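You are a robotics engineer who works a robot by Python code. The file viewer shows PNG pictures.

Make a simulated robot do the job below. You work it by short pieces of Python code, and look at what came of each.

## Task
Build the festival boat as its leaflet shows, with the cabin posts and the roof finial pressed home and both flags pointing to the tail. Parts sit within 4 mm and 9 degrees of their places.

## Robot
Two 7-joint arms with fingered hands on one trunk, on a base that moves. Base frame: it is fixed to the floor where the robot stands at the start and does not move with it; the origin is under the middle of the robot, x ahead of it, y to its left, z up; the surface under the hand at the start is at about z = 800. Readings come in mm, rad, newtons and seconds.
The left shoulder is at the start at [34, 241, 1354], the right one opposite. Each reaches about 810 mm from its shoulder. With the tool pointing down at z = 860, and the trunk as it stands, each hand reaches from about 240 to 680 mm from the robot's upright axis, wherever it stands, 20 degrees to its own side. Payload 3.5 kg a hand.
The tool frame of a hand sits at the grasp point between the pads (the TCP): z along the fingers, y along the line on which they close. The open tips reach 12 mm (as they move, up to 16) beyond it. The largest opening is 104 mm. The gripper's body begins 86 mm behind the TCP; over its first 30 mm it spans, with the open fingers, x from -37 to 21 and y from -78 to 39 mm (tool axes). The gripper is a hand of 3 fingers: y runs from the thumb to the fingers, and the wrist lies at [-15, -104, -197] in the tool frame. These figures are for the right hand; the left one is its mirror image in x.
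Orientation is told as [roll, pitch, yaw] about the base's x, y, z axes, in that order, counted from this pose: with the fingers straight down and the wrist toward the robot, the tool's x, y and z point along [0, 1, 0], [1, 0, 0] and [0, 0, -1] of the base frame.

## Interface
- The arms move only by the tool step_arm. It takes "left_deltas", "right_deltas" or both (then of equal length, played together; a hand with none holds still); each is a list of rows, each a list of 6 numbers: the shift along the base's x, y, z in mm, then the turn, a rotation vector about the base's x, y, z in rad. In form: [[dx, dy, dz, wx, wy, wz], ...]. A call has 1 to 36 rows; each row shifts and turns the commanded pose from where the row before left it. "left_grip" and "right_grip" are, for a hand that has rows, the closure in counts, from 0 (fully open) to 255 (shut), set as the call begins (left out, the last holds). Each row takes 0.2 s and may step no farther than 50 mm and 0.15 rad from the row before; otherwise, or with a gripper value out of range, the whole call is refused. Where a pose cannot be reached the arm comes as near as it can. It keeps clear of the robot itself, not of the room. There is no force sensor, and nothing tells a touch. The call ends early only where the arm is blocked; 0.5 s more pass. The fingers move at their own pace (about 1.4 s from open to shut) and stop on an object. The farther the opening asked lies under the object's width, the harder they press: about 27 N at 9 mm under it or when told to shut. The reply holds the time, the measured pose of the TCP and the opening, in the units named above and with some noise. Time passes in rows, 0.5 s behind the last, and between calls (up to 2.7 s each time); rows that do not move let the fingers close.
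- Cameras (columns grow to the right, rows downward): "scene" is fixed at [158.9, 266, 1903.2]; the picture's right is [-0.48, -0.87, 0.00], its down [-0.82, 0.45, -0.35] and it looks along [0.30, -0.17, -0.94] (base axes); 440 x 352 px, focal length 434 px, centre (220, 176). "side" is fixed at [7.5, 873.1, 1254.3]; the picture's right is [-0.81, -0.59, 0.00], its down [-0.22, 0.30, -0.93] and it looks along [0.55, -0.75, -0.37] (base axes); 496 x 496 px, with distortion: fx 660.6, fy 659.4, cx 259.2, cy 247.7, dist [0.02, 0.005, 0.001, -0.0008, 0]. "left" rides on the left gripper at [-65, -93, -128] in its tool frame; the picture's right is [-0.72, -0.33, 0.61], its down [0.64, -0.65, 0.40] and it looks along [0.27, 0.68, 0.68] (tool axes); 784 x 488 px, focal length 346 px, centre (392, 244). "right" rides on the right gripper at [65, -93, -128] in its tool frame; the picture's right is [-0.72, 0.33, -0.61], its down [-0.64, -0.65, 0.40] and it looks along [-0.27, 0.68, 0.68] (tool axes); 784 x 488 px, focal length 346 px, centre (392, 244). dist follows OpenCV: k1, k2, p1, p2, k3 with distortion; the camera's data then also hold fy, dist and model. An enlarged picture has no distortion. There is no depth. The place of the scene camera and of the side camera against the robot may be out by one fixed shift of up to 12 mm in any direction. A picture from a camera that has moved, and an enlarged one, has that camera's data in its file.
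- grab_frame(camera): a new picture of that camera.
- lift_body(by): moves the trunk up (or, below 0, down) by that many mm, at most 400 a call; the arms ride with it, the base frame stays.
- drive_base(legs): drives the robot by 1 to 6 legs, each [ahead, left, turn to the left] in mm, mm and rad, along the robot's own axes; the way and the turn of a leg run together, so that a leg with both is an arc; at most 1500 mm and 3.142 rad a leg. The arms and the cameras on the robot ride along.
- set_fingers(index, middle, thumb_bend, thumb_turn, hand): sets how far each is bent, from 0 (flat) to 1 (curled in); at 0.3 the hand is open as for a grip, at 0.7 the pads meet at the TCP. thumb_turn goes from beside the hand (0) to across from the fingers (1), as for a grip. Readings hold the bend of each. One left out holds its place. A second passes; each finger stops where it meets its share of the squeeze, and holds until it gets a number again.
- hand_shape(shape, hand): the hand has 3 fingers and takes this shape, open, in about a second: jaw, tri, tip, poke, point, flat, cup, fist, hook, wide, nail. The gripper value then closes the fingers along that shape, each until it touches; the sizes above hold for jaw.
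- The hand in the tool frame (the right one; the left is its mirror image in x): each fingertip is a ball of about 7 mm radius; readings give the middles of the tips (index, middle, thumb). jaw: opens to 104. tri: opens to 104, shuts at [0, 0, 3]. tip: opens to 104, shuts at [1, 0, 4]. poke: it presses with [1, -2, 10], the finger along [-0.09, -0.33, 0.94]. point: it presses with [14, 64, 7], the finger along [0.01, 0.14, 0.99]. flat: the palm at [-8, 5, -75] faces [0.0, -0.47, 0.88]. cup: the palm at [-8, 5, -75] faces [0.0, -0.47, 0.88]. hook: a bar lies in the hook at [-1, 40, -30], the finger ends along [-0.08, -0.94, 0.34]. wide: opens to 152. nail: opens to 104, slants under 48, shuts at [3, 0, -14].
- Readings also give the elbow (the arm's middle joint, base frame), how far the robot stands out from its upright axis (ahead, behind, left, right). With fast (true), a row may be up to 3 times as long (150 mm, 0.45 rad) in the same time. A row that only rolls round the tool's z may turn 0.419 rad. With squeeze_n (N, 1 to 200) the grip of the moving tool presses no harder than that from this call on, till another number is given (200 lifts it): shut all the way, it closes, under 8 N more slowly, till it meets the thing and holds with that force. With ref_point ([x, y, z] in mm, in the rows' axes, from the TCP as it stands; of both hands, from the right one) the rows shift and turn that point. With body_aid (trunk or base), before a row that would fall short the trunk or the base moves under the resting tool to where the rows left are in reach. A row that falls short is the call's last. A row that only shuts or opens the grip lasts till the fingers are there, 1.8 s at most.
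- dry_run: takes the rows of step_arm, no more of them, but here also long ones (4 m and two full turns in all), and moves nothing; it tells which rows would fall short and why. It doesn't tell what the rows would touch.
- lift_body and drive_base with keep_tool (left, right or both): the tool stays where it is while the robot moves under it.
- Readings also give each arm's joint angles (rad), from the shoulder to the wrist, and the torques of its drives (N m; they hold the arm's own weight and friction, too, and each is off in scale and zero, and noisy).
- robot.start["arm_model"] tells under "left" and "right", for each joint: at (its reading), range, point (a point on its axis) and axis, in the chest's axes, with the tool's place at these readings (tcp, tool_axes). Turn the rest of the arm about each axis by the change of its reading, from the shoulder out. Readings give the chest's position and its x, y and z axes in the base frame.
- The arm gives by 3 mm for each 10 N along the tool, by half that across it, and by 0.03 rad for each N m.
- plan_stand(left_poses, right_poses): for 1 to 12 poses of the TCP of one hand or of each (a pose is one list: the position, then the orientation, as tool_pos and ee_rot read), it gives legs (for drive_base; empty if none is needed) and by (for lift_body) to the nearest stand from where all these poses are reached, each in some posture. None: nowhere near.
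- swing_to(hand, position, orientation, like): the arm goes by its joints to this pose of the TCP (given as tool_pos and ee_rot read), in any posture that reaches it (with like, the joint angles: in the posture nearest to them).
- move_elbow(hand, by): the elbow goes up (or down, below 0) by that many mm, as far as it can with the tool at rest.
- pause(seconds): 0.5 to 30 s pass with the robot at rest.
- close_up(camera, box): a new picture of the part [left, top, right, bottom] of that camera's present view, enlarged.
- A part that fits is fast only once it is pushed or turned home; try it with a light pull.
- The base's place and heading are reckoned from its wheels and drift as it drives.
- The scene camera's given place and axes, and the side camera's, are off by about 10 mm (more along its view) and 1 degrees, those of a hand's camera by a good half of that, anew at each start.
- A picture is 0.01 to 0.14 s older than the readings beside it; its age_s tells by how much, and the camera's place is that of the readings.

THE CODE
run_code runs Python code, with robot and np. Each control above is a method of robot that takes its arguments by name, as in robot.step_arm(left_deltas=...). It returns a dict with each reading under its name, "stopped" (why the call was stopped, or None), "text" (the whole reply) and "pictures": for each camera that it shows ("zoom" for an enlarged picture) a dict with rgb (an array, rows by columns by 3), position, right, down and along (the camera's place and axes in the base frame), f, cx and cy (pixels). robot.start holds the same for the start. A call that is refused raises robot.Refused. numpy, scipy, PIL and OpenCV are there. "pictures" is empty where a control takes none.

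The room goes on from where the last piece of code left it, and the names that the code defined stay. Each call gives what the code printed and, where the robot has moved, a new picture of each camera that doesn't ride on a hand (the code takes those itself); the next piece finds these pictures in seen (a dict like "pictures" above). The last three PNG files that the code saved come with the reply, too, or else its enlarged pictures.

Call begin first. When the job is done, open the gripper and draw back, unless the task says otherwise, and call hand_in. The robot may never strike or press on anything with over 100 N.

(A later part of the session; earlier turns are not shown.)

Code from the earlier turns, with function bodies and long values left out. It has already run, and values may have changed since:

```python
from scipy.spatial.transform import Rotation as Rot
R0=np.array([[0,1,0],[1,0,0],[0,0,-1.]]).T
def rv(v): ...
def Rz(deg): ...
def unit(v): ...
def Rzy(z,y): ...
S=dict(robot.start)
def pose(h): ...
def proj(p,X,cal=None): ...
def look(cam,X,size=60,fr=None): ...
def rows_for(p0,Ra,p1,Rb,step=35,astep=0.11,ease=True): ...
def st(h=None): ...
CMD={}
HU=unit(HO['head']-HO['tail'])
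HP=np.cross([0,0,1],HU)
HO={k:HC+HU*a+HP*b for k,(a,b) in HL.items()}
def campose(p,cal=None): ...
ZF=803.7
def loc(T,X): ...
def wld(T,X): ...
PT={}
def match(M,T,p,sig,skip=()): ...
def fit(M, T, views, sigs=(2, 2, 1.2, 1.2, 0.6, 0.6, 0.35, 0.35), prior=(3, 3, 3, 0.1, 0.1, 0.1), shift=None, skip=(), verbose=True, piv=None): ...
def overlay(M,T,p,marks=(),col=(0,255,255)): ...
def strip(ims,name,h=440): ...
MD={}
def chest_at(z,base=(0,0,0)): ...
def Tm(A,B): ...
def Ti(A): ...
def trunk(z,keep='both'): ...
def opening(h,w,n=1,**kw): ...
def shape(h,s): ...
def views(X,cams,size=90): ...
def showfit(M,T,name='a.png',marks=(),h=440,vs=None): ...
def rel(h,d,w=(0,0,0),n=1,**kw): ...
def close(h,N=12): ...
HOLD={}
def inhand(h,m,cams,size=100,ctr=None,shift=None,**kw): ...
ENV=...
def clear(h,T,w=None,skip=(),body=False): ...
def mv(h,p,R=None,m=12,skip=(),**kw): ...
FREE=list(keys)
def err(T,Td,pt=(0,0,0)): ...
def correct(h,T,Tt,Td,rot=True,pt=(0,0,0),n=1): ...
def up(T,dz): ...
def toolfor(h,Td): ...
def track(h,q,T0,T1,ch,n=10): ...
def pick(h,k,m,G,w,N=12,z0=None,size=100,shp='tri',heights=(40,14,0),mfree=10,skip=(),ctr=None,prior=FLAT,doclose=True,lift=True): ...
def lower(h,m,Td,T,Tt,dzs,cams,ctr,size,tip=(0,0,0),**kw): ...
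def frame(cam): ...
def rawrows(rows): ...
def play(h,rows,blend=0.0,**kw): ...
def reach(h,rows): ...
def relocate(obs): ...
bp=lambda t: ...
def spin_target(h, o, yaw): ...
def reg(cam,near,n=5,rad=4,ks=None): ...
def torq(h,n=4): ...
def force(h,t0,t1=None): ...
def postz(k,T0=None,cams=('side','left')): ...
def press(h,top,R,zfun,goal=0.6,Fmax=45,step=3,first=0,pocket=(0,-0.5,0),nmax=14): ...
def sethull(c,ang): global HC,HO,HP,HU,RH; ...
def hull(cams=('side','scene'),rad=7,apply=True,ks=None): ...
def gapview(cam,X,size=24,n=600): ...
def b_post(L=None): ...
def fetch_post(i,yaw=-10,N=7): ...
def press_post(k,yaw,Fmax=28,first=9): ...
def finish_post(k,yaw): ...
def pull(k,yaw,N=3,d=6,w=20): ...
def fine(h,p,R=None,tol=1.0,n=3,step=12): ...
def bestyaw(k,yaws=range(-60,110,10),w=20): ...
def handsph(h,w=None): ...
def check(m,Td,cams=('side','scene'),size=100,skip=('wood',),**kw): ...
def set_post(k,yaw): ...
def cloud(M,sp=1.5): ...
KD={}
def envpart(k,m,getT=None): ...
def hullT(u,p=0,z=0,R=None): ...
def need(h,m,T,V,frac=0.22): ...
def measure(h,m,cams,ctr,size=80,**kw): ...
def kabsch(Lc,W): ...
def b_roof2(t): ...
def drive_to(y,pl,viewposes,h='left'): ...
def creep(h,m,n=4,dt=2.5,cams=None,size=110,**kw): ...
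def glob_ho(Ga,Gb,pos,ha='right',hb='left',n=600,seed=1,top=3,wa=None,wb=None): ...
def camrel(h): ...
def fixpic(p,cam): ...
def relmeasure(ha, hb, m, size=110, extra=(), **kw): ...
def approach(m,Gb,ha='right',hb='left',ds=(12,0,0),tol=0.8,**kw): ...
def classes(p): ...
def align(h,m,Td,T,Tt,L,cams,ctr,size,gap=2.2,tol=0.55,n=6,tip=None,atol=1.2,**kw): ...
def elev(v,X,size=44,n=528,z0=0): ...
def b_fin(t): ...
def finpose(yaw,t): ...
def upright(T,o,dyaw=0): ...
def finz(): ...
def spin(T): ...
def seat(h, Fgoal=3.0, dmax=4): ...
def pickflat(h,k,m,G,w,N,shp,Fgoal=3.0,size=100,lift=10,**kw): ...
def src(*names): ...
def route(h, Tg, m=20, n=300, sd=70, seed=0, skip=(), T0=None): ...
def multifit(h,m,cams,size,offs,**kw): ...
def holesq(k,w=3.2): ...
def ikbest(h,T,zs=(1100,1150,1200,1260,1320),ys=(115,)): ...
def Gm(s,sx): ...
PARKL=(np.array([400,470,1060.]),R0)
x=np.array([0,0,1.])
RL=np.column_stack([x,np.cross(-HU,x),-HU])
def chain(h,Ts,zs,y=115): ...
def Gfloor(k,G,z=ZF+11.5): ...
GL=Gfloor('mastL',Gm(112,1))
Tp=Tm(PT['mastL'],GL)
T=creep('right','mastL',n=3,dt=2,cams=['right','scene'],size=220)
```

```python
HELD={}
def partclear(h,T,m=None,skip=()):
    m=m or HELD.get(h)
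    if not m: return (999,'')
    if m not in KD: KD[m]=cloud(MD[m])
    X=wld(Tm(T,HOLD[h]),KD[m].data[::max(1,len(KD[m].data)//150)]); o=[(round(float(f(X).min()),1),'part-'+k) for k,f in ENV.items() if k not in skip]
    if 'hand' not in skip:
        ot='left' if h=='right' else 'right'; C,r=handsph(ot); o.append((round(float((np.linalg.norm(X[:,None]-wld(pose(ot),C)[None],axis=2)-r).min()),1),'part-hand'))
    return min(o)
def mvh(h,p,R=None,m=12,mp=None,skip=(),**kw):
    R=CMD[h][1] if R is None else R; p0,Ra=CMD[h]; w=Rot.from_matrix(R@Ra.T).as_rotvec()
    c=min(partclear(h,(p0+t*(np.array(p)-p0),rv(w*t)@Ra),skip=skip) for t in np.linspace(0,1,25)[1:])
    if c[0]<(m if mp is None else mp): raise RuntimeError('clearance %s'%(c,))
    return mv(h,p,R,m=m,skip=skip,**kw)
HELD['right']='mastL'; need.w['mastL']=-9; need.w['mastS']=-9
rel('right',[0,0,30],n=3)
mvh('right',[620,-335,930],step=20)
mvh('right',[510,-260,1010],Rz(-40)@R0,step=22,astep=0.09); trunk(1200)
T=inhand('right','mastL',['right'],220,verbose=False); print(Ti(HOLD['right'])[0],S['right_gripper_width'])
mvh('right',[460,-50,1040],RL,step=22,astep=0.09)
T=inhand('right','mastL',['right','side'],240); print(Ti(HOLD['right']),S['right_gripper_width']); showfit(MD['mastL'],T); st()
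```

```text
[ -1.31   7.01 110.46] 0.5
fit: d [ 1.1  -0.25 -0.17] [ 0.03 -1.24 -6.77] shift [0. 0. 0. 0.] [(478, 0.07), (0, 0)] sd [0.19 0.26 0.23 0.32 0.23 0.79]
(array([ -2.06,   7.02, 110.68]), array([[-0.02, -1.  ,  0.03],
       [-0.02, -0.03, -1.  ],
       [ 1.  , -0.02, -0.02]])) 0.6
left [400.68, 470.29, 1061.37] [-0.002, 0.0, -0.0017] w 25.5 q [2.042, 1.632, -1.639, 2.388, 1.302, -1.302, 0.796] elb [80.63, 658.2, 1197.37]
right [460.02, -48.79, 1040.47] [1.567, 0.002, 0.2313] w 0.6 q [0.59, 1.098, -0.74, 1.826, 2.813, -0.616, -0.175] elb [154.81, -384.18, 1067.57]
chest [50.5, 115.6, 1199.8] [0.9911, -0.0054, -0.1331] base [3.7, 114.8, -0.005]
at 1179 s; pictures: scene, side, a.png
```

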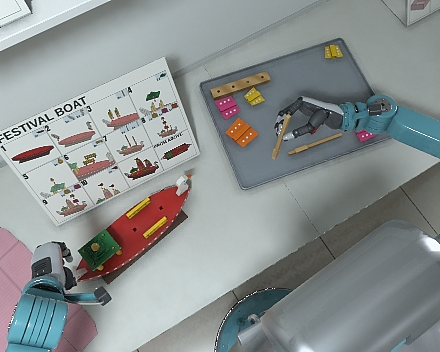

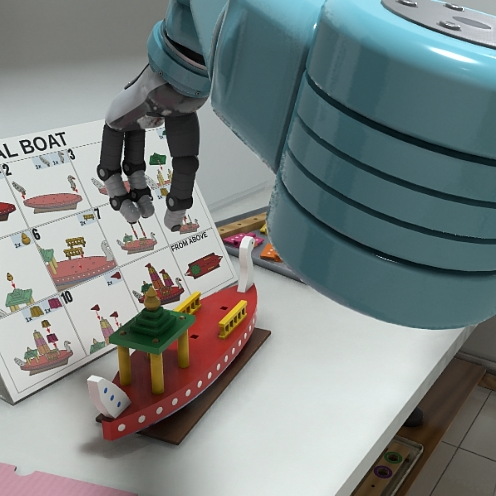

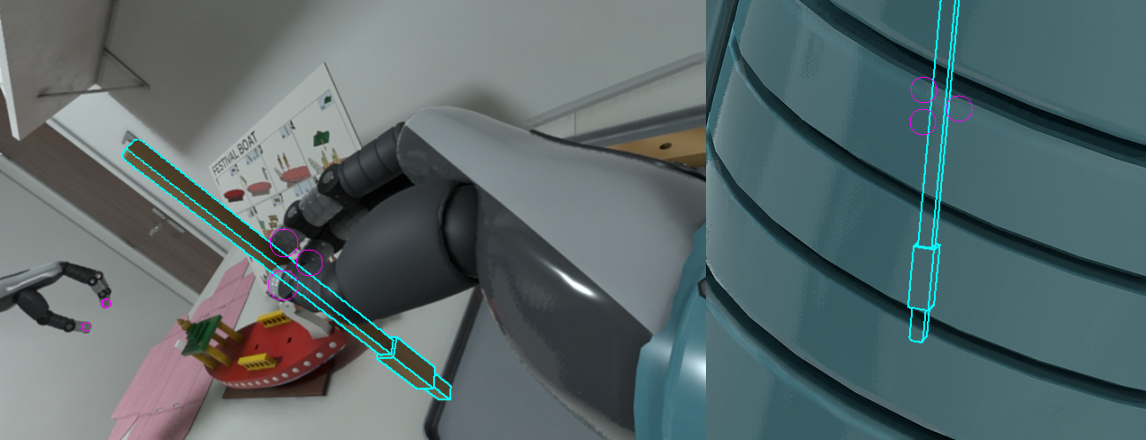

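```python
def near4(T,Td): 
    return min([(Td[0],Td[1]@Rz(a)) for a in(0,90,180,270)],key=lambda D:Rot.from_matrix(D[1]@T[1].T).magnitude())
trunk(1235)
mv('left',[385,465,1010],Rz(-25)@R0)
Td=near4(T,hullT(5,0)); Tt=toolfor('right',up(Td,110)); print(Tt)
mvh('right',[470,100,1070],Tt[1],step=22); print(S['right_joint angles'])
mvh('right',Tt[0]+[0,0,5],Tt[1],step=20); print(S['right_joint angles'])
Tt=toolfor('right',up(Td,45)); mvh('right',Tt[0],Tt[1],step=12)
hull()
cams=['right','left','side']
T,Tt=measure('right','mastL',cams,[0,0,40],200); err(T,Td,[0,0,-20]); showfit(MD['mastL'],T,h=400,marks=[HO['m1']]); st(); print(clear('right',toolfor('right',Td)))
```

```text
(array([ 480.74,  334.27, 1070.48]), array([[ 0.02,  0.97, -0.26],
       [ 0.02,  0.26,  0.97],
       [ 1.  , -0.02, -0.02]]))
[0.777, 0.744, -0.96, 1.833, 2.257, -0.339, 0.284]
[1.213, 0.148, -1.515, 1.443, 2.25, 0.117, 0.452]
hull moved [0.04 0.04] -0.01 deg; n 4 med 0.02
reg right ['m1'] [ 0.67 -0.12  0.07] [-0.08 -0.42 -0.01] rms 0.0
reg left ['m1', 'm2'] [ 1.56 -0.67  0.38] [ 1.04 -0.74 -0.86] rms 0.01
fit: d [-0.3  -0.54 -0.13] [0.14 0.17 4.34] shift [ 0.   -0.    0.01  0.06  0.01 -0.01] [(475, 0.18), (493, 0.15), (152, 0.35)] sd [0.07 0.09 0.17 0.05 0.04 0.65]
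   part err (bow,port,up) [-0.34  1.97 46.13] deg [ 0.18 -0.11  4.36]
left [385.38, 466.69, 1008.97] [0.002, -0.005, -0.4377] w 25.5 q [1.826, 1.707, -1.812, 2.299, 1.361, -0.874, 0.215] elb [50.13, 658.5, 1225.47]
right [481.42, 334.61, 1006.67] [1.556, 0.022, 0.2623] w 0.9 q [0.838, 0.035, -1.145, 1.258, 2.023, -0.169, 0.223] elb [272.04, -109.64, 1013.37]
chest [41.6, 114.5, 1234.7] [0.9944, -0.0054, -0.1055] base [3.7, 114.8, -0.005]
(22.9, 'swan', (-8, -20, -112))
at 1188 s; pictures: scene, side, a.png
```

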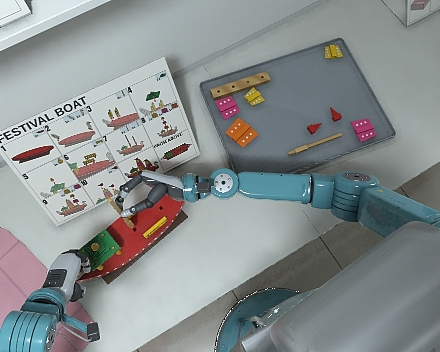

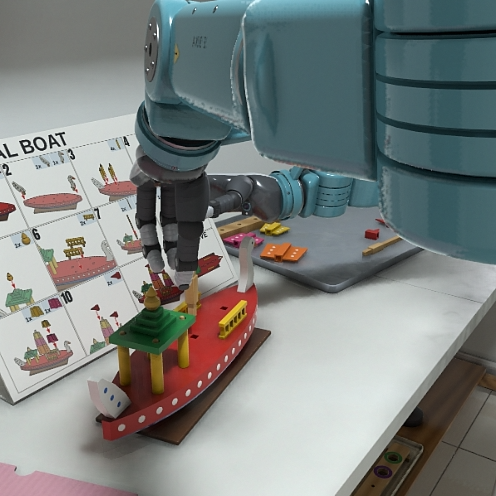

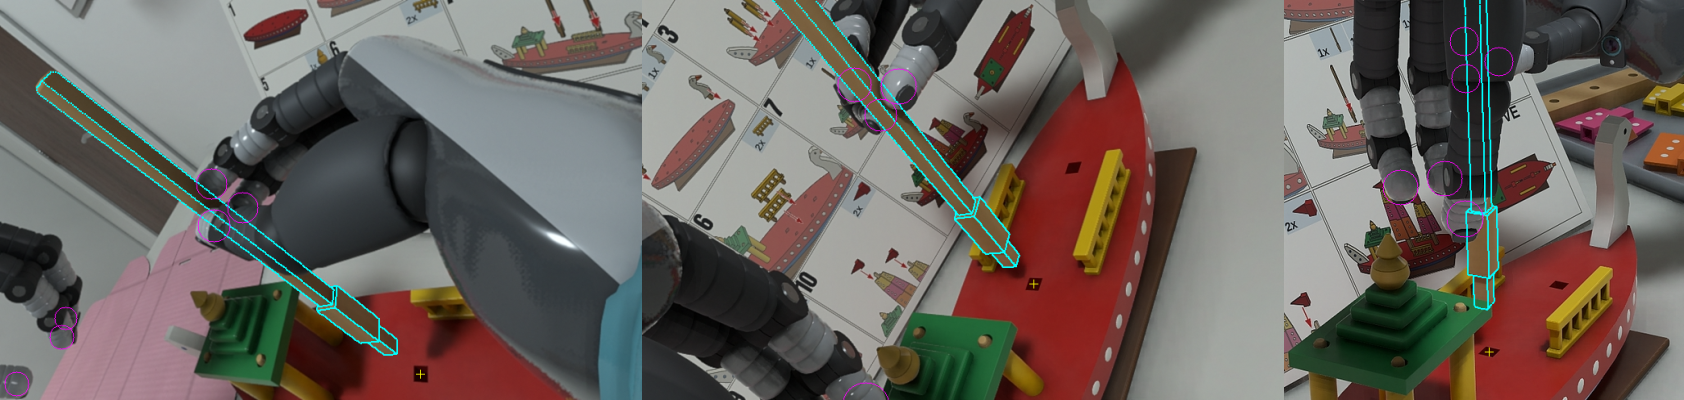

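```python
mv('left',[350,430,1010],Rz(-20)@R0)
for i in range(2):
    T,Tt=measure('right','mastL',cams,[0,0,5],65,prior=(2,2,2,.01,.01,.1)); err(T,Td,[0,0,-20])
showfit(MD['mastL'],T,h=440,marks=[HO['m1']])
strip([v['rgb'] for v in fit.views],'b.png',440); print(Ti(HOLD['right']))
```

```text
left err [ 1.99  1.88 -3.23] [-0.05  0.02  0.08] deg
reg right ['m1'] [ 0.45 -0.47 -0.22] [-0.3  -0.28 -0.  ] rms 0.0
reg left ['m1', 'm2'] [ 2.75 -0.68  0.62] [ 1.44 -1.54 -0.46] rms 0.02
fit: d [-0.25 -0.19  0.02] [ 0.22 -0.13 -0.72] shift [ 0.   -0.   -0.05  0.09  0.08 -0.04] [(258, 0.06), (288, 0.13), (228, 0.17)] sd [0.09 0.11 0.15 0.12 0.11 0.66]
   part err (bow,port,up) [ 0.01  1.64 45.97] deg [ 0.05 -0.35  3.65]
reg right ['m1'] [ 0.45 -0.47 -0.22] [-0.3  -0.29 -0.  ] rms 0.0
reg left ['m1', 'm2'] [ 2.75 -0.68  0.61] [ 1.44 -1.54 -0.43] rms 0.02
fit: d [ 0.   -0.01 -0.  ] [ 0.01 -0.01 -0.  ] shift [ 0.   -0.   -0.05  0.09  0.08 -0.04] [(260, 0.06), (287, 0.12), (228, 0.17)] sd [0.09 0.11 0.15 0.12 0.11 0.66]
   part err (bow,port,up) [ 0.02  1.63 45.97] deg [ 0.04 -0.36  3.65]
(array([ -1.  ,   8.26, 110.73]), array([[-0.02, -1.  , -0.03],
       [-0.01,  0.03, -1.  ],
       [ 1.  , -0.02, -0.01]]))
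at 1189 s; pictures: scene, side, a.png, b.png
```

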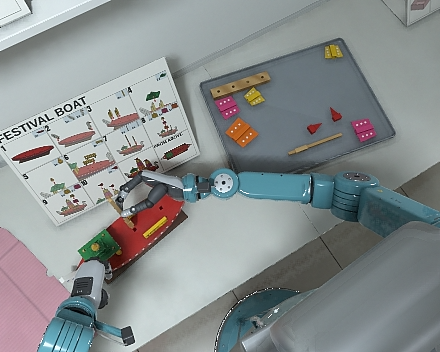

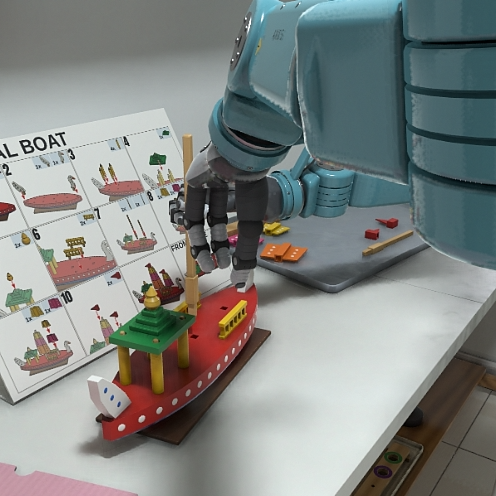

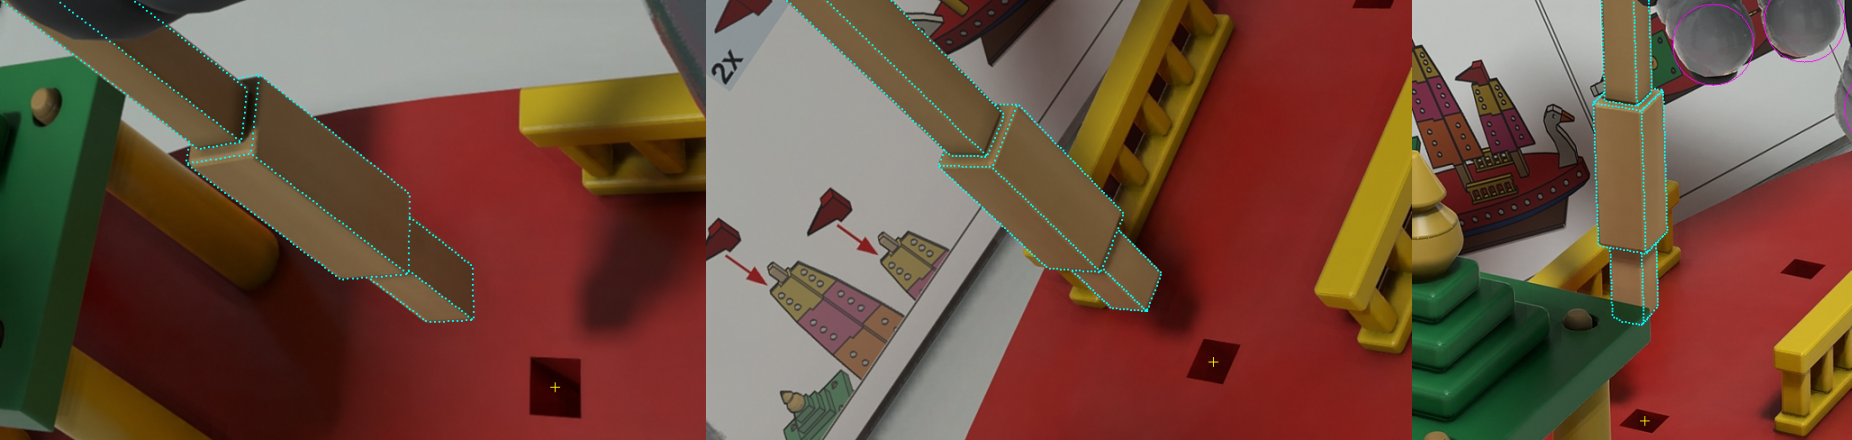

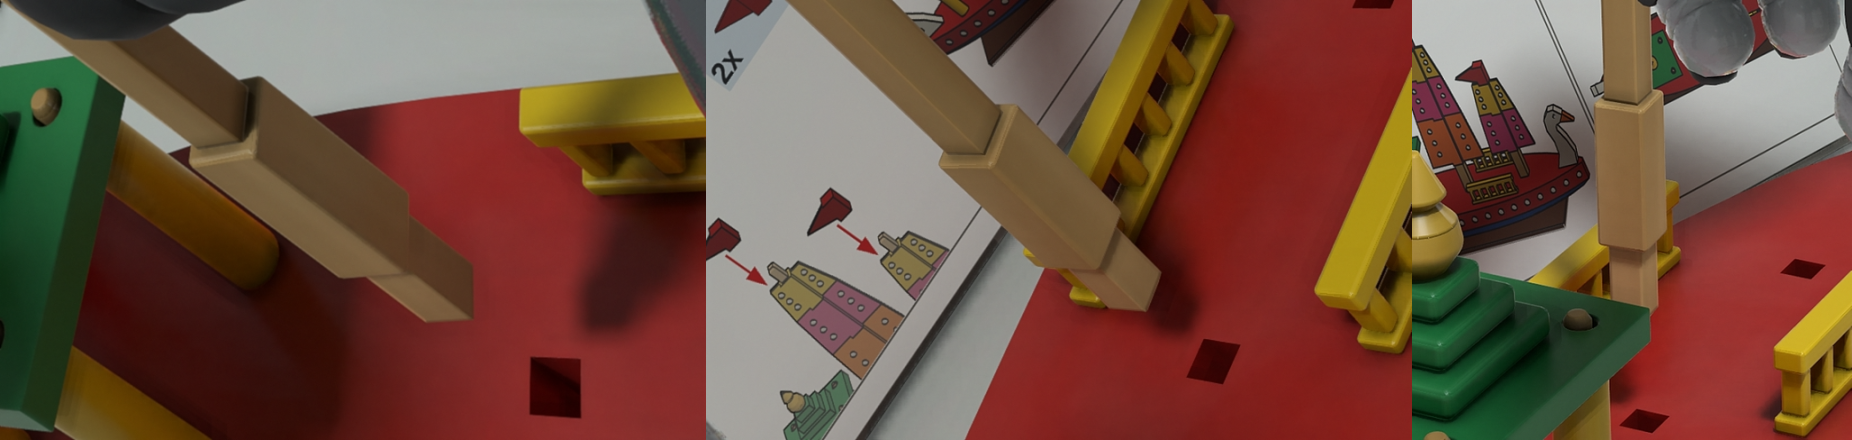

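```python
def xform(M,T): 
    return dict(A=wld(T,M['A']),B=wld(T,M['B']),N1=M['N1']@T[1].T,N2=M['N2']@T[1].T,col=M['col'],tris=wld(T,M['tris'].reshape(-1,3)).reshape(-1,3,3),tcol=M['tcol'])
def join(Ms): return {k:np.concatenate([M[k] for M in Ms]) for k in Ms[0]}
H0=hullT(0); BP={}
for k,m in(('roofT','roof'),('swan','swan'),('railP','rail'),('railS','rail')):
    Tn=ENV[k].__closure__[0].cell_contents()
    c=wld(Tn,MD[m]['A'].mean(0)); V=[v for v in views(c,['side','scene','left','right'],130) if v is not None]
    for v in V:
        if v['cam'] in('left','right'): v['D']=reg(v['cam'],c)
    Tf=fit(MD[m],Tn,V,skip=('wood',),shift=[0.1]*len(V),prior=(0.4,0.4,0.3,0.01,0.01,0.01)); print(k,loc(H0,Tn[0]),[v['cam'] for v in V]); err(Tf,Tn); BP[k]=(m,Tm(Ti(H0),Tf))
def mkboat(): MD['boat']=join([xform(MD[m],T) for m,T in BP.values()])
mkboat()
def regb(cam,near=None,size=260,show=None,prior=(2,2,2,.004,.004,.004)):
    H=hullT(0); c=wld(H,[20,0,25]) if near is None else near; v=look(cam,c,size)
    if v is None: return None
    Tb=fit(MD['boat'],H,[v],skip=('wood',),prior=prior,verbose=False,shift=[0]); n=len(match(MD['boat'],Tb,v,0.35)[0])
    if show: strip([overlay(MD['boat'],Tb,v)],show,488)
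    regb.n=n
    if n<120: print('regb',cam,'few edges',n); return None
    D=Tm(H,Ti(Tb)); return (D[1],D[0])
for cam,nm in(('left','a.png'),('right','b.png')):
    D=regb(cam,HO['m1']+[0,0,20],show=nm); D2=reg(cam,HO['m1']); v=frame(cam); X=HO['m1']
    print(cam,regb.n,(proj({**v,'D':D},X)-proj({**v,'D':D2},X))*np.linalg.norm(X-v['position'])/v['f'])
```

```text
reg left ['m1', 'm2'] [ 2.76 -0.68  0.61] [ 1.45 -1.54 -0.44] rms 0.02
reg right ['m1'] [ 0.45 -0.47 -0.22] [-0.3  -0.28 -0.  ] rms 0.0
fit: d [ 0.49 -0.5   0.06] [-0.6   0.19  0.01] shift [ 0.01  0.    0.04  0.03 -0.12 -0.08 -0.01  0.12] [(722, 0.17), (689, 0.23), (431, 0.23), (684, 0.22)] sd [0.07 0.07 0.09 0.11 0.11 0.09]
roofT [-85.5   0.   52. ] ['side', 'scene', 'left', 'right']
   part err (bow,port,up) [ 0.45 -0.6   0.05] deg [-0.6   0.19  0.01]
reg left ['m2', 'm1'] [ 2.73 -0.67  0.64] [ 1.41 -1.55 -0.45] rms 0.02
fit: d [0.23 0.02 0.44] [-0.13 -0.01  0.17] shift [ 0.03 -0.    0.    0.02 -0.04 -0.03] [(82, 0.06), (46, 0.19), (230, 0.12)] sd [0.19 0.14 0.17 0.19 0.29 0.3 ]
swan [155.  -0.   0.] ['side', 'scene', 'left']
   part err (bow,port,up) [ 0.24 -0.06  0.43] deg [-0.13 -0.01  0.17]
reg left ['m1', 'm2'] [ 2.74 -0.68  0.63] [ 1.42 -1.55 -0.44] rms 0.02
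reg right ['m1'] [ 0.45 -0.47 -0.22] [-0.3  -0.28 -0.  ] rms 0.0
fit: d [-0.45  0.32  0.1 ] [ 0.4  -0.19 -0.04] shift [ 0.01  0.01 -0.06  0.01  0.02 -0.02 -0.01 -0.02] [(101, 0.16), (75, 0.29), (324, 0.16), (118, 0.22)] sd [0.11 0.13 0.15 0.34 0.29 0.23]
railP [46. 33.  0.] ['side', 'scene', 'left', 'right']
   part err (bow,port,up) [-0.44  0.34  0.1 ] deg [ 0.4  -0.19 -0.04]
reg left ['m1', 'm2'] [ 2.73 -0.67  0.64] [ 1.4  -1.55 -0.45] rms 0.02
fit: d [-0.12  0.06  0.25] [ 0.55 -0.24 -0.08] shift [ 0.07  0.02 -0.08 -0.01 -0.01 -0.04] [(426, 0.14), (460, 0.29), (441, 0.26)] sd [0.11 0.1  0.15 0.23 0.21 0.13]
railS [ 46. -33.   0.] ['side', 'scene', 'left']
   part err (bow,port,up) [-0.11  0.09  0.26] deg [ 0.55 -0.24 -0.08]
reg left ['m1', 'm2'] [ 2.74 -0.67  0.63] [ 1.42 -1.55 -0.44] rms 0.02
left 1339 [-0.09 -0.08]
reg right ['m1'] [ 0.45 -0.47 -0.22] [-0.3  -0.29 -0.  ] rms 0.0
right 855 [-0.52 -0.12]
at 1189 s; pictures: a.png, b.png
```

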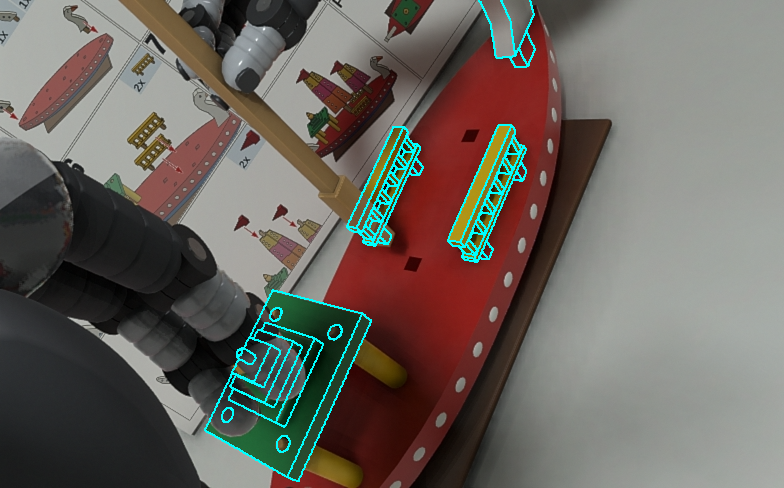

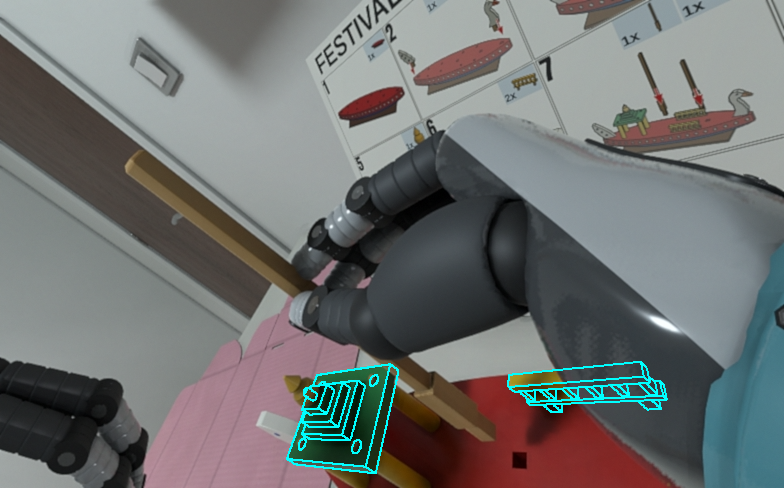

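```python
regh=reg; BIAS={}
def calbias(cam,k):
    X=HO[k]; D=regb(cam,X+[0,0,20]); D2=regh(cam,X); v=frame(cam); o,C=campose(v)
    e=(proj({**v,'D':D},X)-proj({**v,'D':D2},X))*((X-o)@C[:,2])/v['f']; BIAS[cam]=C[:,:2]@e; calbias.X=X+[0,0,20]; print(cam,'bias',e)
def reg(cam,near,**kw):
    if cam in BIAS:
        D=regb(cam,calbias.X)
        if D is not None: return D[0],D[1]+BIAS[cam]
    return regh(cam,near,**kw)
for c in('left','right'): calbias(c,'m1')
FREE.remove('m1')
kw=dict(prior=(2,2,2,.01,.01,.1),verbose=False)
T,Tt=measure('right','mastL',cams,[0,0,5],75,**kw); err(T,Td,[0,0,-20])
correct('right',T,Tt,up(Td,30),pt=[0,0,-20],n=4)
T,Tt=measure('right','mastL',cams,[0,0,5],75,**kw); err(T,Td,[0,0,-20])
T,Tt,ok=align('right','mastL',Td,T,Tt,20,cams,[0,0,5],75,gap=2.5,atol=1.6,**kw); print(ok,Ti(HOLD['right'])[0],S['right_joint angles'])
showfit(MD['mastL'],T,h=440,marks=[HO['m1']])
```

```text
reg left ['m1', 'm2'] [ 2.72 -0.67  0.64] [ 1.38 -1.55 -0.42] rms 0.02
left bias [-0.07 -0.08]
reg right ['m1'] [ 0.45 -0.47 -0.22] [-0.3  -0.28 -0.  ] rms 0.0
right bias [-0.47 -0.1 ]
   part err (bow,port,up) [ 0.08  1.65 46.12] deg [-0.13 -0.09  3.8 ]
   part err (bow,port,up) [ 0.66 -0.35 31.48] deg [ 0.03 -0.33  0.73]
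   part err (bow,port,up) [ 2.91  0.73 20.86] deg [ 0.32 -0.72  0.47]
   part err (bow,port,up) [ 1.18  0.33 20.97] deg [ 0.39 -0.71  0.37]
   part err (bow,port,up) [-1.3   0.79 22.63] deg [ 0.73 -0.47  0.43]
   part err (bow,port,up) [-1.04  0.57 22.81] deg [ 0.7  -0.47  0.39]
   part err (bow,port,up) [-0.32 -0.05 22.98] deg [ 0.75 -0.44  0.38]
True [ -0.71   8.72 111.69] [0.726, 0.007, -1.086, 1.257, 1.972, -0.124, 0.154]
at 1193 s; pictures: scene, side, a.png
```

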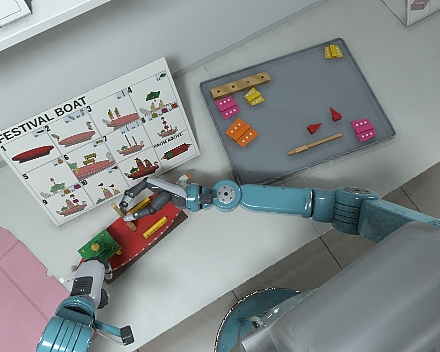

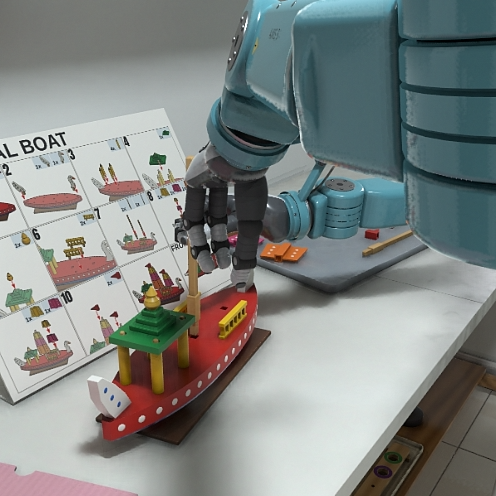

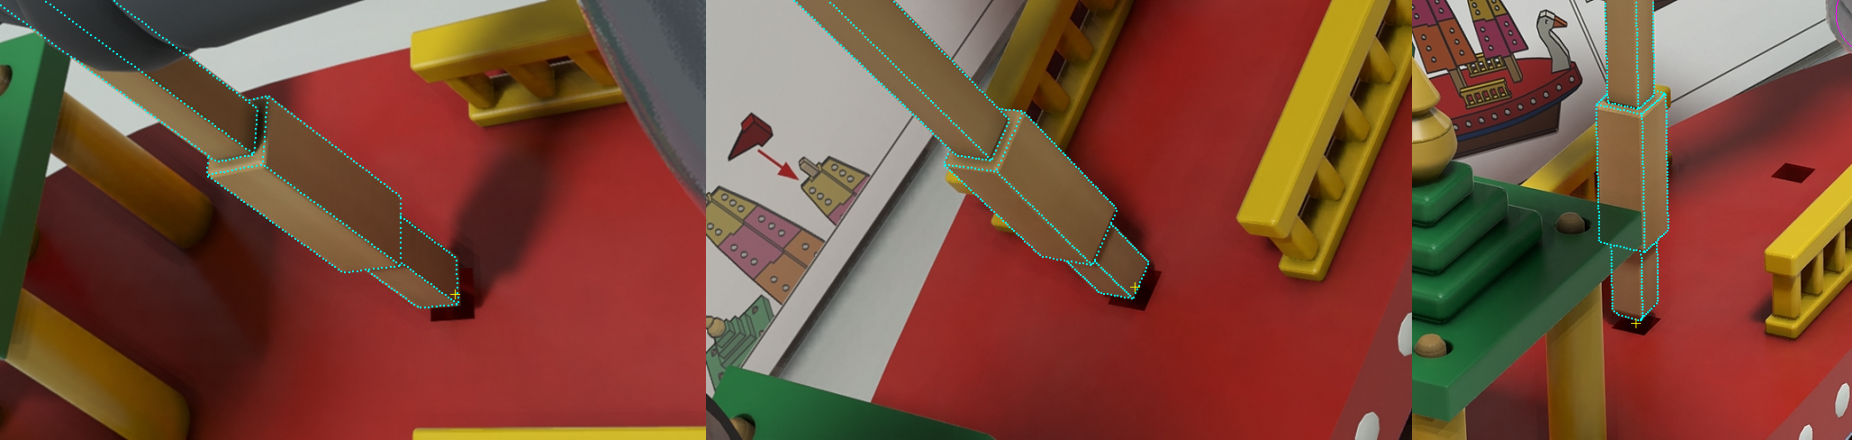

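```python
T,Tt,ok=lower('right','mastL',Td,T,Tt,[17,12,6,0.5],cams,[0,0,15],75,tip=[0,0,-20],**kw); print(ok,Ti(HOLD['right'])[0])
showfit(MD['mastL'],T,h=440)
```

```text
part err (bow,port,up) [-0.08 -0.44 17.76] deg [ 0.44 -0.52  0.26]
   part err (bow,port,up) [-0.01 -0.3  11.75] deg [ 0.66 -0.29  0.13]
   part err (bow,port,up) [-0.09 -0.2   6.05] deg [ 0.68 -0.15  0.12]
   part err (bow,port,up) [-0.07 -0.05  0.51] deg [ 0.62 -0.17  0.09]
True [ -1.34   8.68 111.49]
at 1197 s; pictures: scene, side, a.png
```

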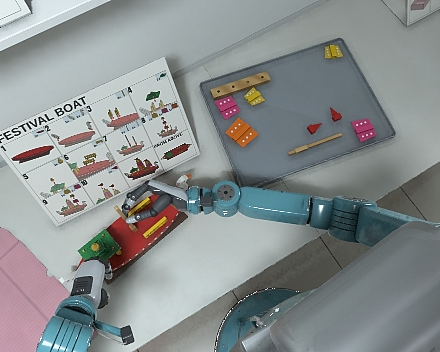

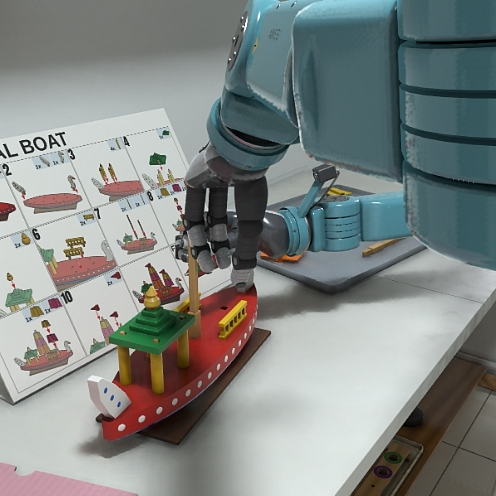

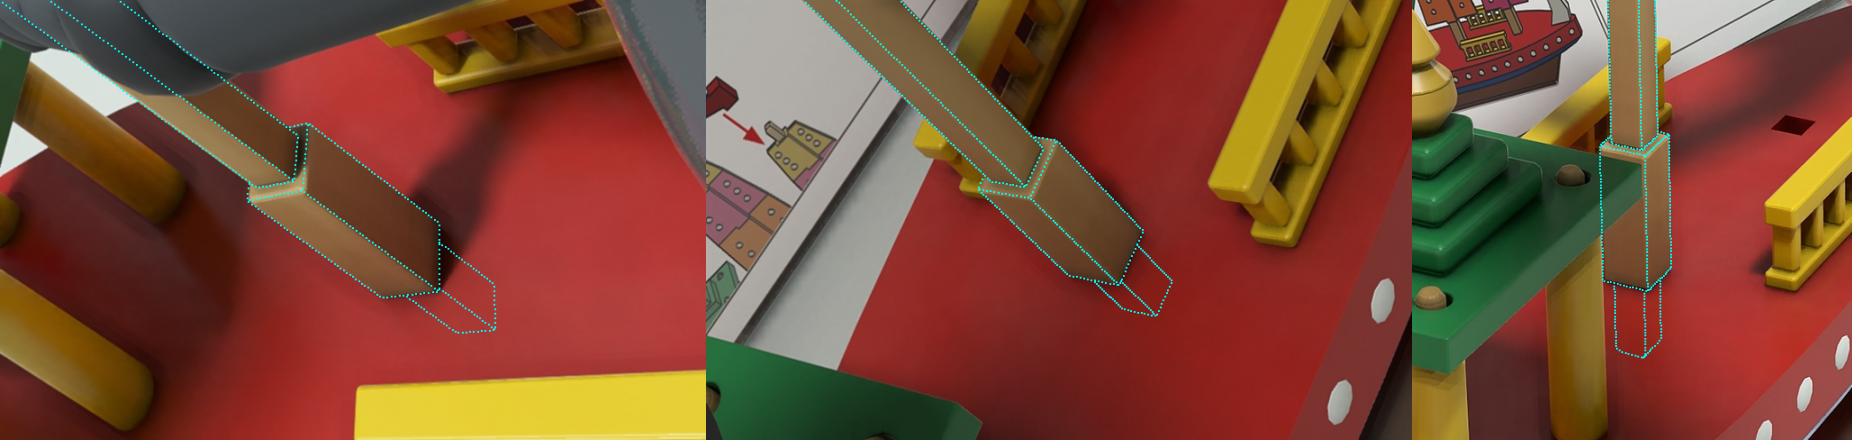

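```python
opening('right',26,2); HELD.pop('right'); TdL=Td
rel('right',20*HU+[0,0,5],n=3)
envpart('mastL1','mastL',lambda:hullT(5,0))
mv('right',CMD['right'][0]+50*HU+[0,0,60],m=8,step=20)
mv('right',[450,60,1050],step=30)
T=check('mastL',TdL,('side','scene','left'),size=240,skip=()); showfit(MD['mastL'],T,h=400)
GS=Gfloor('mastS',Gm(95,-1)); Tp=Tm(PT['mastS'],GS); print(Tp,clear('right',Tp,22,skip=('table','mastS')))
x=np.array([0,0,-1.]); RS=np.column_stack([x,np.cross(HP,x),HP])
chain('right',[(np.array([460,-120,1000.]),R0),up(Tp,70),Tp,up(Tp,100),(np.array([450,-50,1020.]),Rz(55)@R0),(np.array([450,100,1020.]),RS),(hullT(88,-70,150)[0],RS),(hullT(88,0,140)[0],RS),(hullT(88,0,95)[0],RS)],[1235,1200,1200,1200,1235,1235,1235,1235,1235])
```

```text
part err (bow,port,up) [-0.27 -0.49  1.23] deg [-0.13  0.11  1.56]
(array([ 468.32, -225.95,  815.2 ]), array([[ 0.12,  0.99, -0.  ],
       [ 0.99, -0.12,  0.  ],
       [-0.  ,  0.  , -1.  ]])) (7.3, 'flagA', (10, 26, -14))
[ 460. -120. 1000.] 1235 0.25 [ 1.31  1.08 -1.28  2.26  0.82 -1.39  1.19] [ 217. -378. 1180.] (172.2, 'mastS')
[ 468. -226.  885.] 1200 0.21 [ 1.06  1.31 -1.26  2.12  0.67 -1.06  1.15] [ 157. -409. 1141.] (58.0, 'flagA')
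[ 468. -226.  815.] 1200 0.4 [ 0.78  1.2  -1.13  2.    0.49 -0.96  1.17] [ 157. -398. 1099.] (0.6, 'table')
[ 468. -226.  915.] 1200 0.35 [ 0.9   1.3  -0.98  2.16  0.75 -1.16  1.06] [ 151. -410. 1135.] (87.4, 'flagA')
[ 450.  -50. 1020.] 1235 0.36 [ 1.22  0.98 -1.07  2.07  1.37 -1.14  0.06] [ 235. -361. 1162.] (192.0, 'rim2')
[ 450.  100. 1020.] 1235 0.09 [ 0.62  0.74 -1.19  2.22 -0.6  -0.42 -0.25] [ 185. -309. 1028.] (114.3, 'swan')
[ 428.  244. 1000.] 1235 0.3 [ 0.56  0.24 -1.27  1.96 -0.62 -0.57 -0.5 ] [ 196. -171.  967.] (75.7, 'mastL1')
[496. 260. 990.] 1235 0.56 [ 0.66  0.16 -1.2   1.7  -0.58 -0.41 -0.45] [ 225. -146.  981.] (31.7, 'mastL1')
[496. 260. 945.] 1235 0.51 [ 0.54  0.11 -1.13  1.57 -0.81 -0.26 -0.33] [ 195. -133.  963.] (31.7, 'mastL1')
at 1204 s; pictures: scene, side, a.png
```

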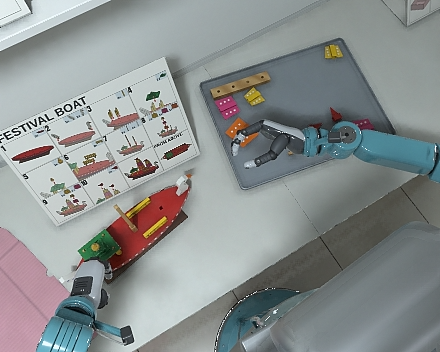

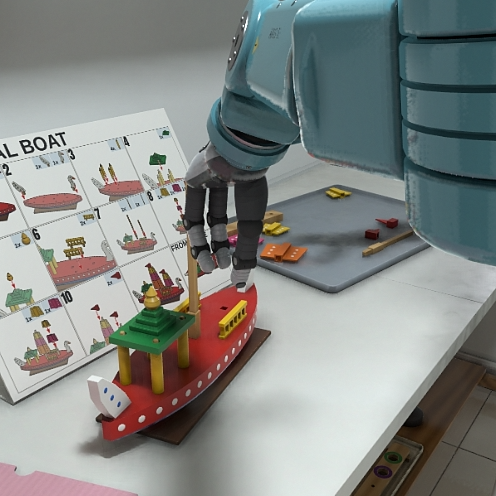

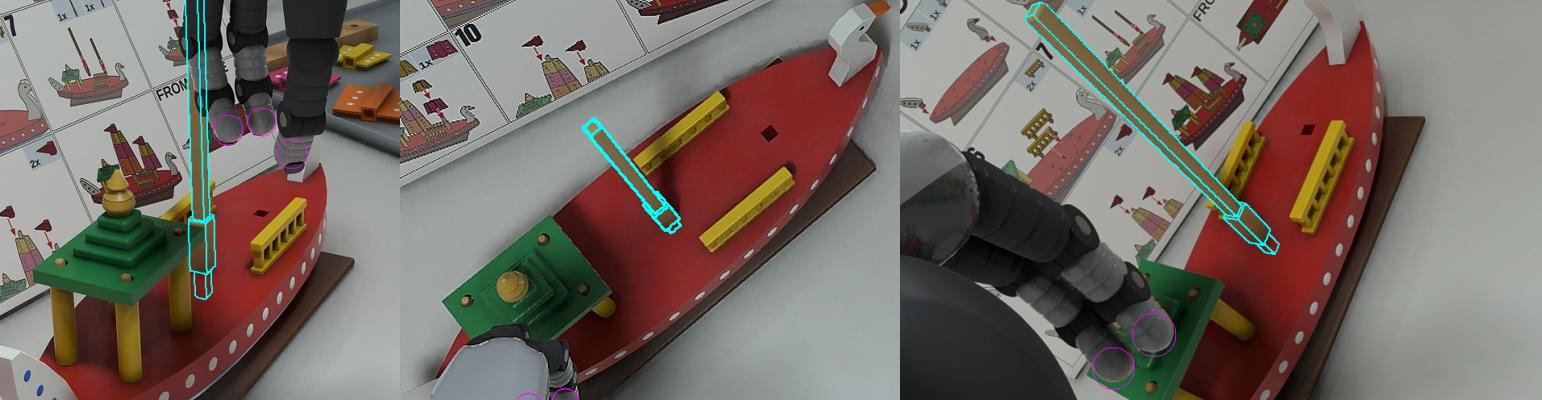

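```python
V=[v for v in views(wld(TdL,[0,0,15]),['side','left','scene'],70) if v is not None]; V[1]['D']=reg('left',HO['m1'])
T=fit(MD['mastL'],TdL,V,shift=[.1]*3,prior=(1,1,1,.01,.01,.03)); err(T,TdL); showfit(MD['mastL'],T,h=400)
for s in range(45,125,10):
    G=Gfloor('mastS',Gm(s,-1)); print(s,clear('right',Tm(PT['mastS'],G),20,skip=('table','mastS')),clear('right',toolfor('right',hullT(88,0)) if 0 else (hullT(88,-6,s)[0],RS),24))
```

```text
fit: d [ 0.31 -0.17  0.53] [-0.08 -0.16  1.38] shift [-0.01 -0.    0.   -0.01  0.    0.01] [(197, 0.18), (265, 0.15), (592, 0.13)] sd [0.13 0.09 0.23 0.03 0.08 0.43]
   part err (bow,port,up) [-0.23 -0.42  0.53] deg [-0.16  0.08  1.38]
45 (1.2, 'flagA', (-12, 32, -6)) (-0.2, 'table', (65, -97, -133))
55 (-4.6, 'flagA', (-12, 32, -6)) (9.8, 'table', (65, -97, -133))
65 (-4.0, 'flagA', (-12, 32, -6)) (19.8, 'table', (65, -97, -133))
75 (0.9, 'flagA', (-12, 32, -6)) (29.8, 'table', (65, -97, -133))
85 (6.2, 'flagA', (10, 25, -14)) (33.8, 'swan', (0, -27, -18))
95 (7.9, 'flagA', (10, 25, -14)) (35.3, 'mastL1', (-14, 41, -19))
105 (13.7, 'flagA', (10, 25, -14)) (35.3, 'mastL1', (-14, 41, -19))
115 (9.4, 'flagB', (-12, 32, -6)) (35.3, 'mastL1', (-14, 41, -19))
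at 1204 s; pictures: a.png
```

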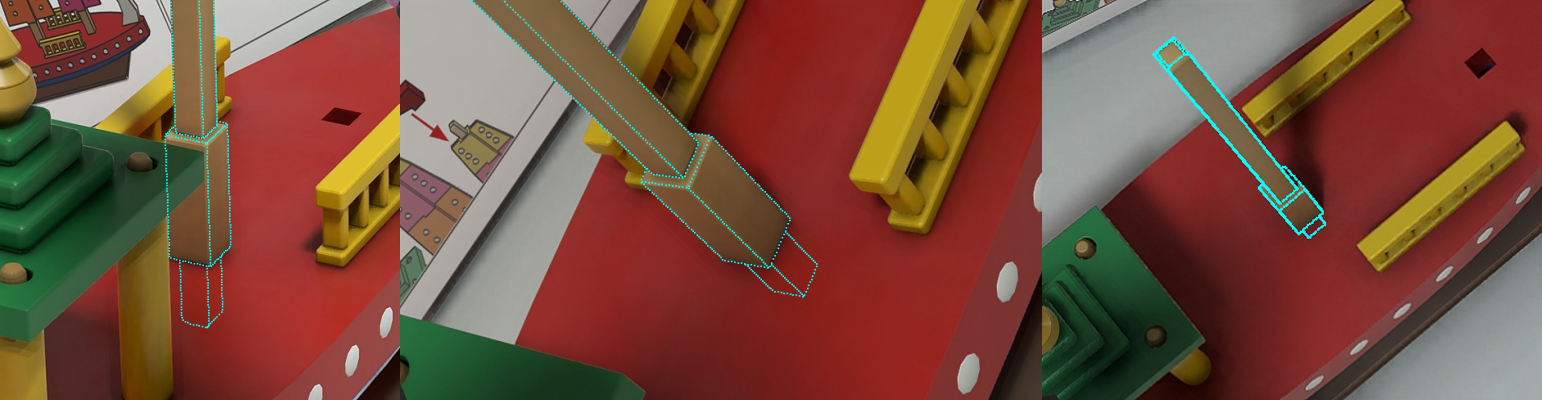

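```python
GS=Gfloor('mastS',Gm(88,-1)); Tp=Tm(PT['mastS'],GS)
mv('right',[460,-120,1000],R0,step=30); trunk(1215)
pick('right','mastS','mastS',(GS[0]+PT['mastS'][1].T@[0,0,2.5],GS[1]),19,size=170,heights=(35,12,0),doclose=False,ctr=[0,0,65])
strip(pick.ims[-2:],'a.png',440); st()
```

```text
at 35 part seen off by [-1.16  1.52  0.02] 0.0 deg; edges 376 / 465 tool [-1.07  0.51 34.97]
 at 12 part seen off by [-1.82  0.86  0.03] 0.1 deg; edges 323 / 465 tool [-0.27  0.31 12.27]
 at 0 part seen off by [0.07 1.11 0.1 ] 0.0 deg; edges 345 / 465 tool [-1.77  0.41 -0.83]
left [352.09, 432.18, 1006.97] [-0.002, 0.003, -0.3477] w 25.5 q [1.869, 1.74, -1.869, 2.508, 1.152, -0.956, 0.539] elb [40.73, 657.39, 1217.17]
right [467.37, -218.59, 816.87] [-0.004, 0.002, -0.1167] w 20.3 q [1.499, 1.089, -2.133, 1.901, 0.361, -0.789, 1.637] elb [214.91, -380.16, 1187.97]
chest [41.9, 115.6, 1233.9] [0.9943, -0.0054, -0.1064] base [3.7, 114.8, -0.005]
at 1217 s; pictures: scene, side, a.png
```

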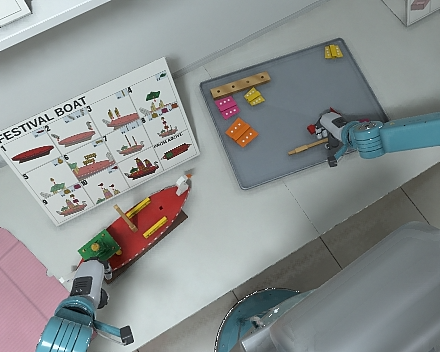

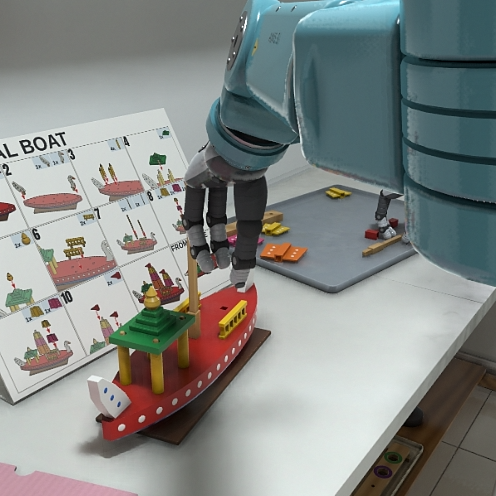

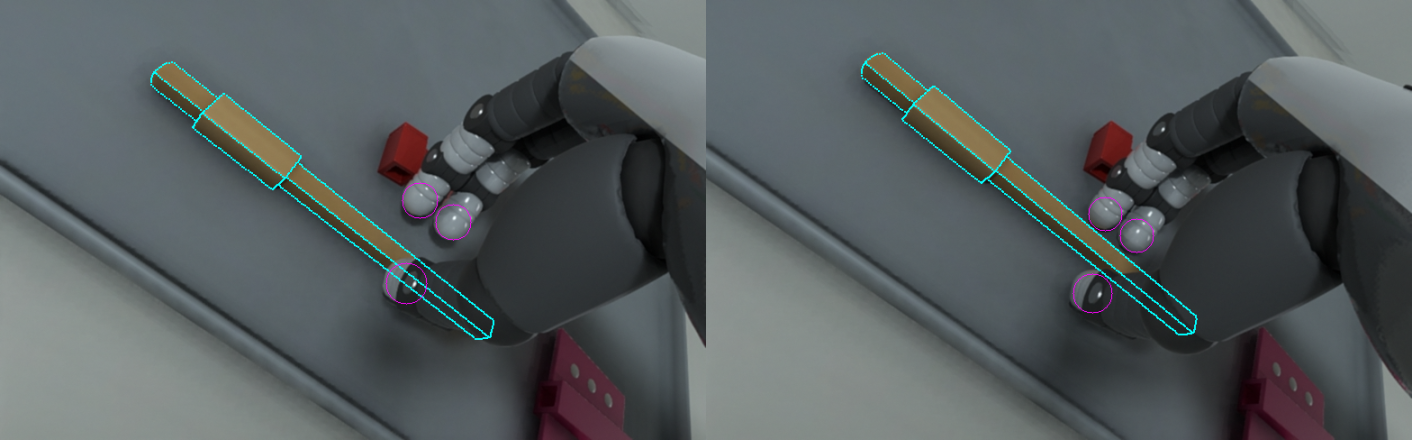

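```python
T=Tm(pose('right'),HOLD['right']); seat.t0=torq('right',3); rel('right',[1.0,0,-2.2],n=2); seat('right',3.0)
HOLD['right']=Tm(Ti(pose('right')),T); close('right',8); rel('right',[0,0,14],n=5); ENV.pop('mastS',None); HELD['right']='mastS'
creep.R=GS[1]
T=creep('right','mastS',n=2,dt=2,cams=['right','scene','side'],size=170); showfit(MD['mastS'],T,h=380)
```

```text
seated after 0 mm; F [-1.8 -0.7  5.2] z 813.97
right closed 2.3 [[9.2, 6.4, 3.4], [-8.7, 7.5, 4.5], [-1.2, -11.3, 3.3]]
1222.8 [ 1.79  7.11 87.08] [ 0.44 -0.91  0.74] 2.2 px [303.8 186.3]
1224.8 [ 1.87  7.29 87.05] [ 0.32 -0.87 -0.33] 0.2 px [309.4 176.6]
at 1225 s; pictures: scene, side, a.png
```

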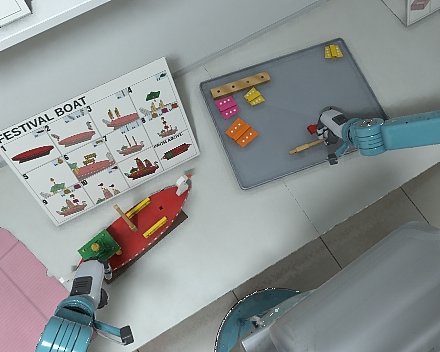

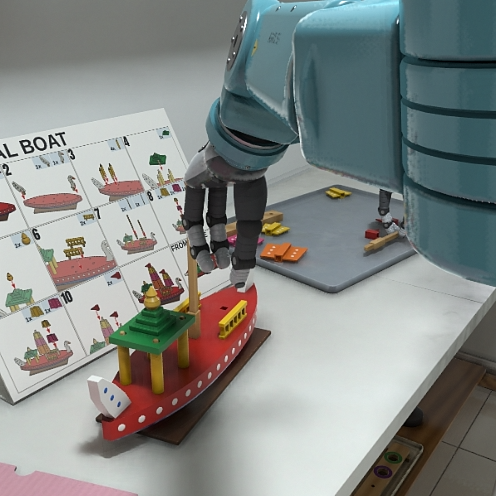

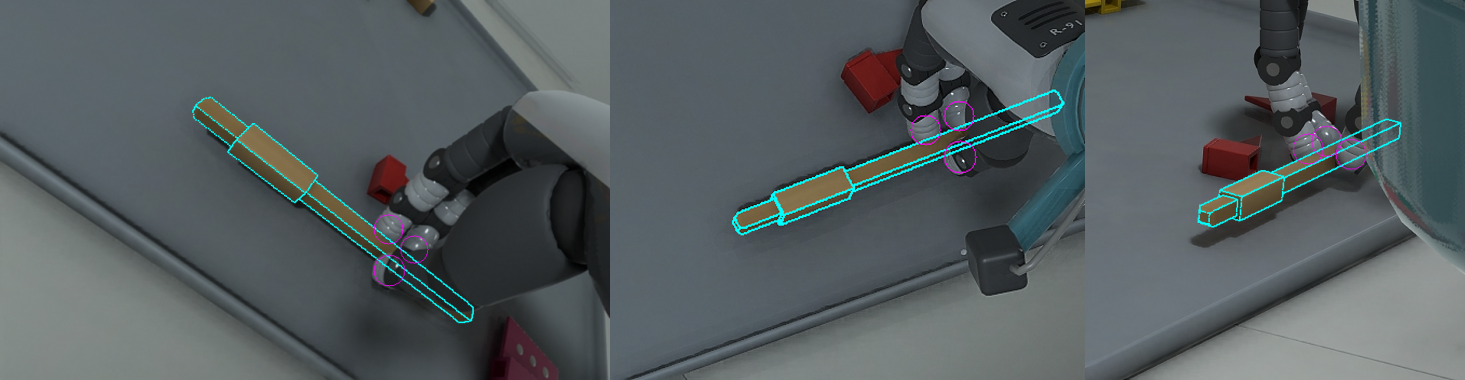

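```python
rel('right',[0,0,30],n=3); mvh('right',[470,-190,980],step=22)
def dry(h,Ts,step=25,astep=0.11):
    p,R=CMD[h]; rows=[]
    for T in Ts:
        rows+=rows_for(p,R,T[0],T[1],step*2,astep*1.3,ease=False); p,R=T
    return len(rows),robot.dry_run(**{h+'_deltas':rawrows(rows)})['text'].split('\n')[0][:300]
for W in ([470,0,1000],[490,60,1000],[450,120,1000]):
    Ts=[(np.array(W,float),RS),(hullT(88,-70,140)[0],RS),(hullT(88,-7,87)[0],RS)]
    chain('right',Ts,[1235]*3); print(dry('right',Ts))
```

```text
right err [-0.34  3.21 -1.83] [-0.2   0.25 -0.02] deg
[ 470.    0. 1000.] 1235 0.08 [ 0.77  1.07 -1.36  2.15 -1.47 -0.35  0.81] [ 168. -376. 1103.] (105.0, 'table')
[428. 244. 990.] 1235 0.35 [ 0.67  0.27 -1.41  1.93 -0.74 -0.63 -0.28] [ 221. -179.  983.] (82.9, 'mastL1')
[489. 258. 937.] 1235 0.54 [ 0.55  0.13 -1.18  1.57 -0.95 -0.29 -0.17] [ 198. -139.  965.] (41.8, 'table')
(24, 'every row is in reach')
[ 490.   60. 1000.] 1235 0.11 [ 0.88  0.86 -1.44  2.08 -1.1  -0.4   0.45] [ 213. -336. 1080.] (101.5, 'rim2')
[428. 244. 990.] 1235 0.43 [ 0.67  0.27 -1.41  1.93 -0.74 -0.63 -0.28] [ 221. -179.  983.] (82.9, 'mastL1')
[489. 258. 937.] 1235 0.53 [ 0.55  0.13 -1.18  1.57 -0.95 -0.29 -0.17] [ 198. -139.  965.] (41.8, 'table')
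(23, 'every row is in reach')
[ 450.  120. 1000.] 1235 0.07 [ 0.89  0.71 -1.55  2.15 -0.89 -0.6   0.14] [ 233. -299. 1057.] (95.3, 'swan')
[428. 244. 990.] 1235 0.38 [ 0.64  0.27 -1.37  1.93 -0.72 -0.61 -0.32] [ 214. -178.  978.] (82.9, 'mastL1')
[489. 258. 937.] 1235 0.53 [ 0.54  0.13 -1.16  1.57 -0.93 -0.27 -0.2 ] [ 195. -138.  963.] (41.8, 'table')
(22, 'every row is in reach')
at 1228 s; pictures: scene, side
```

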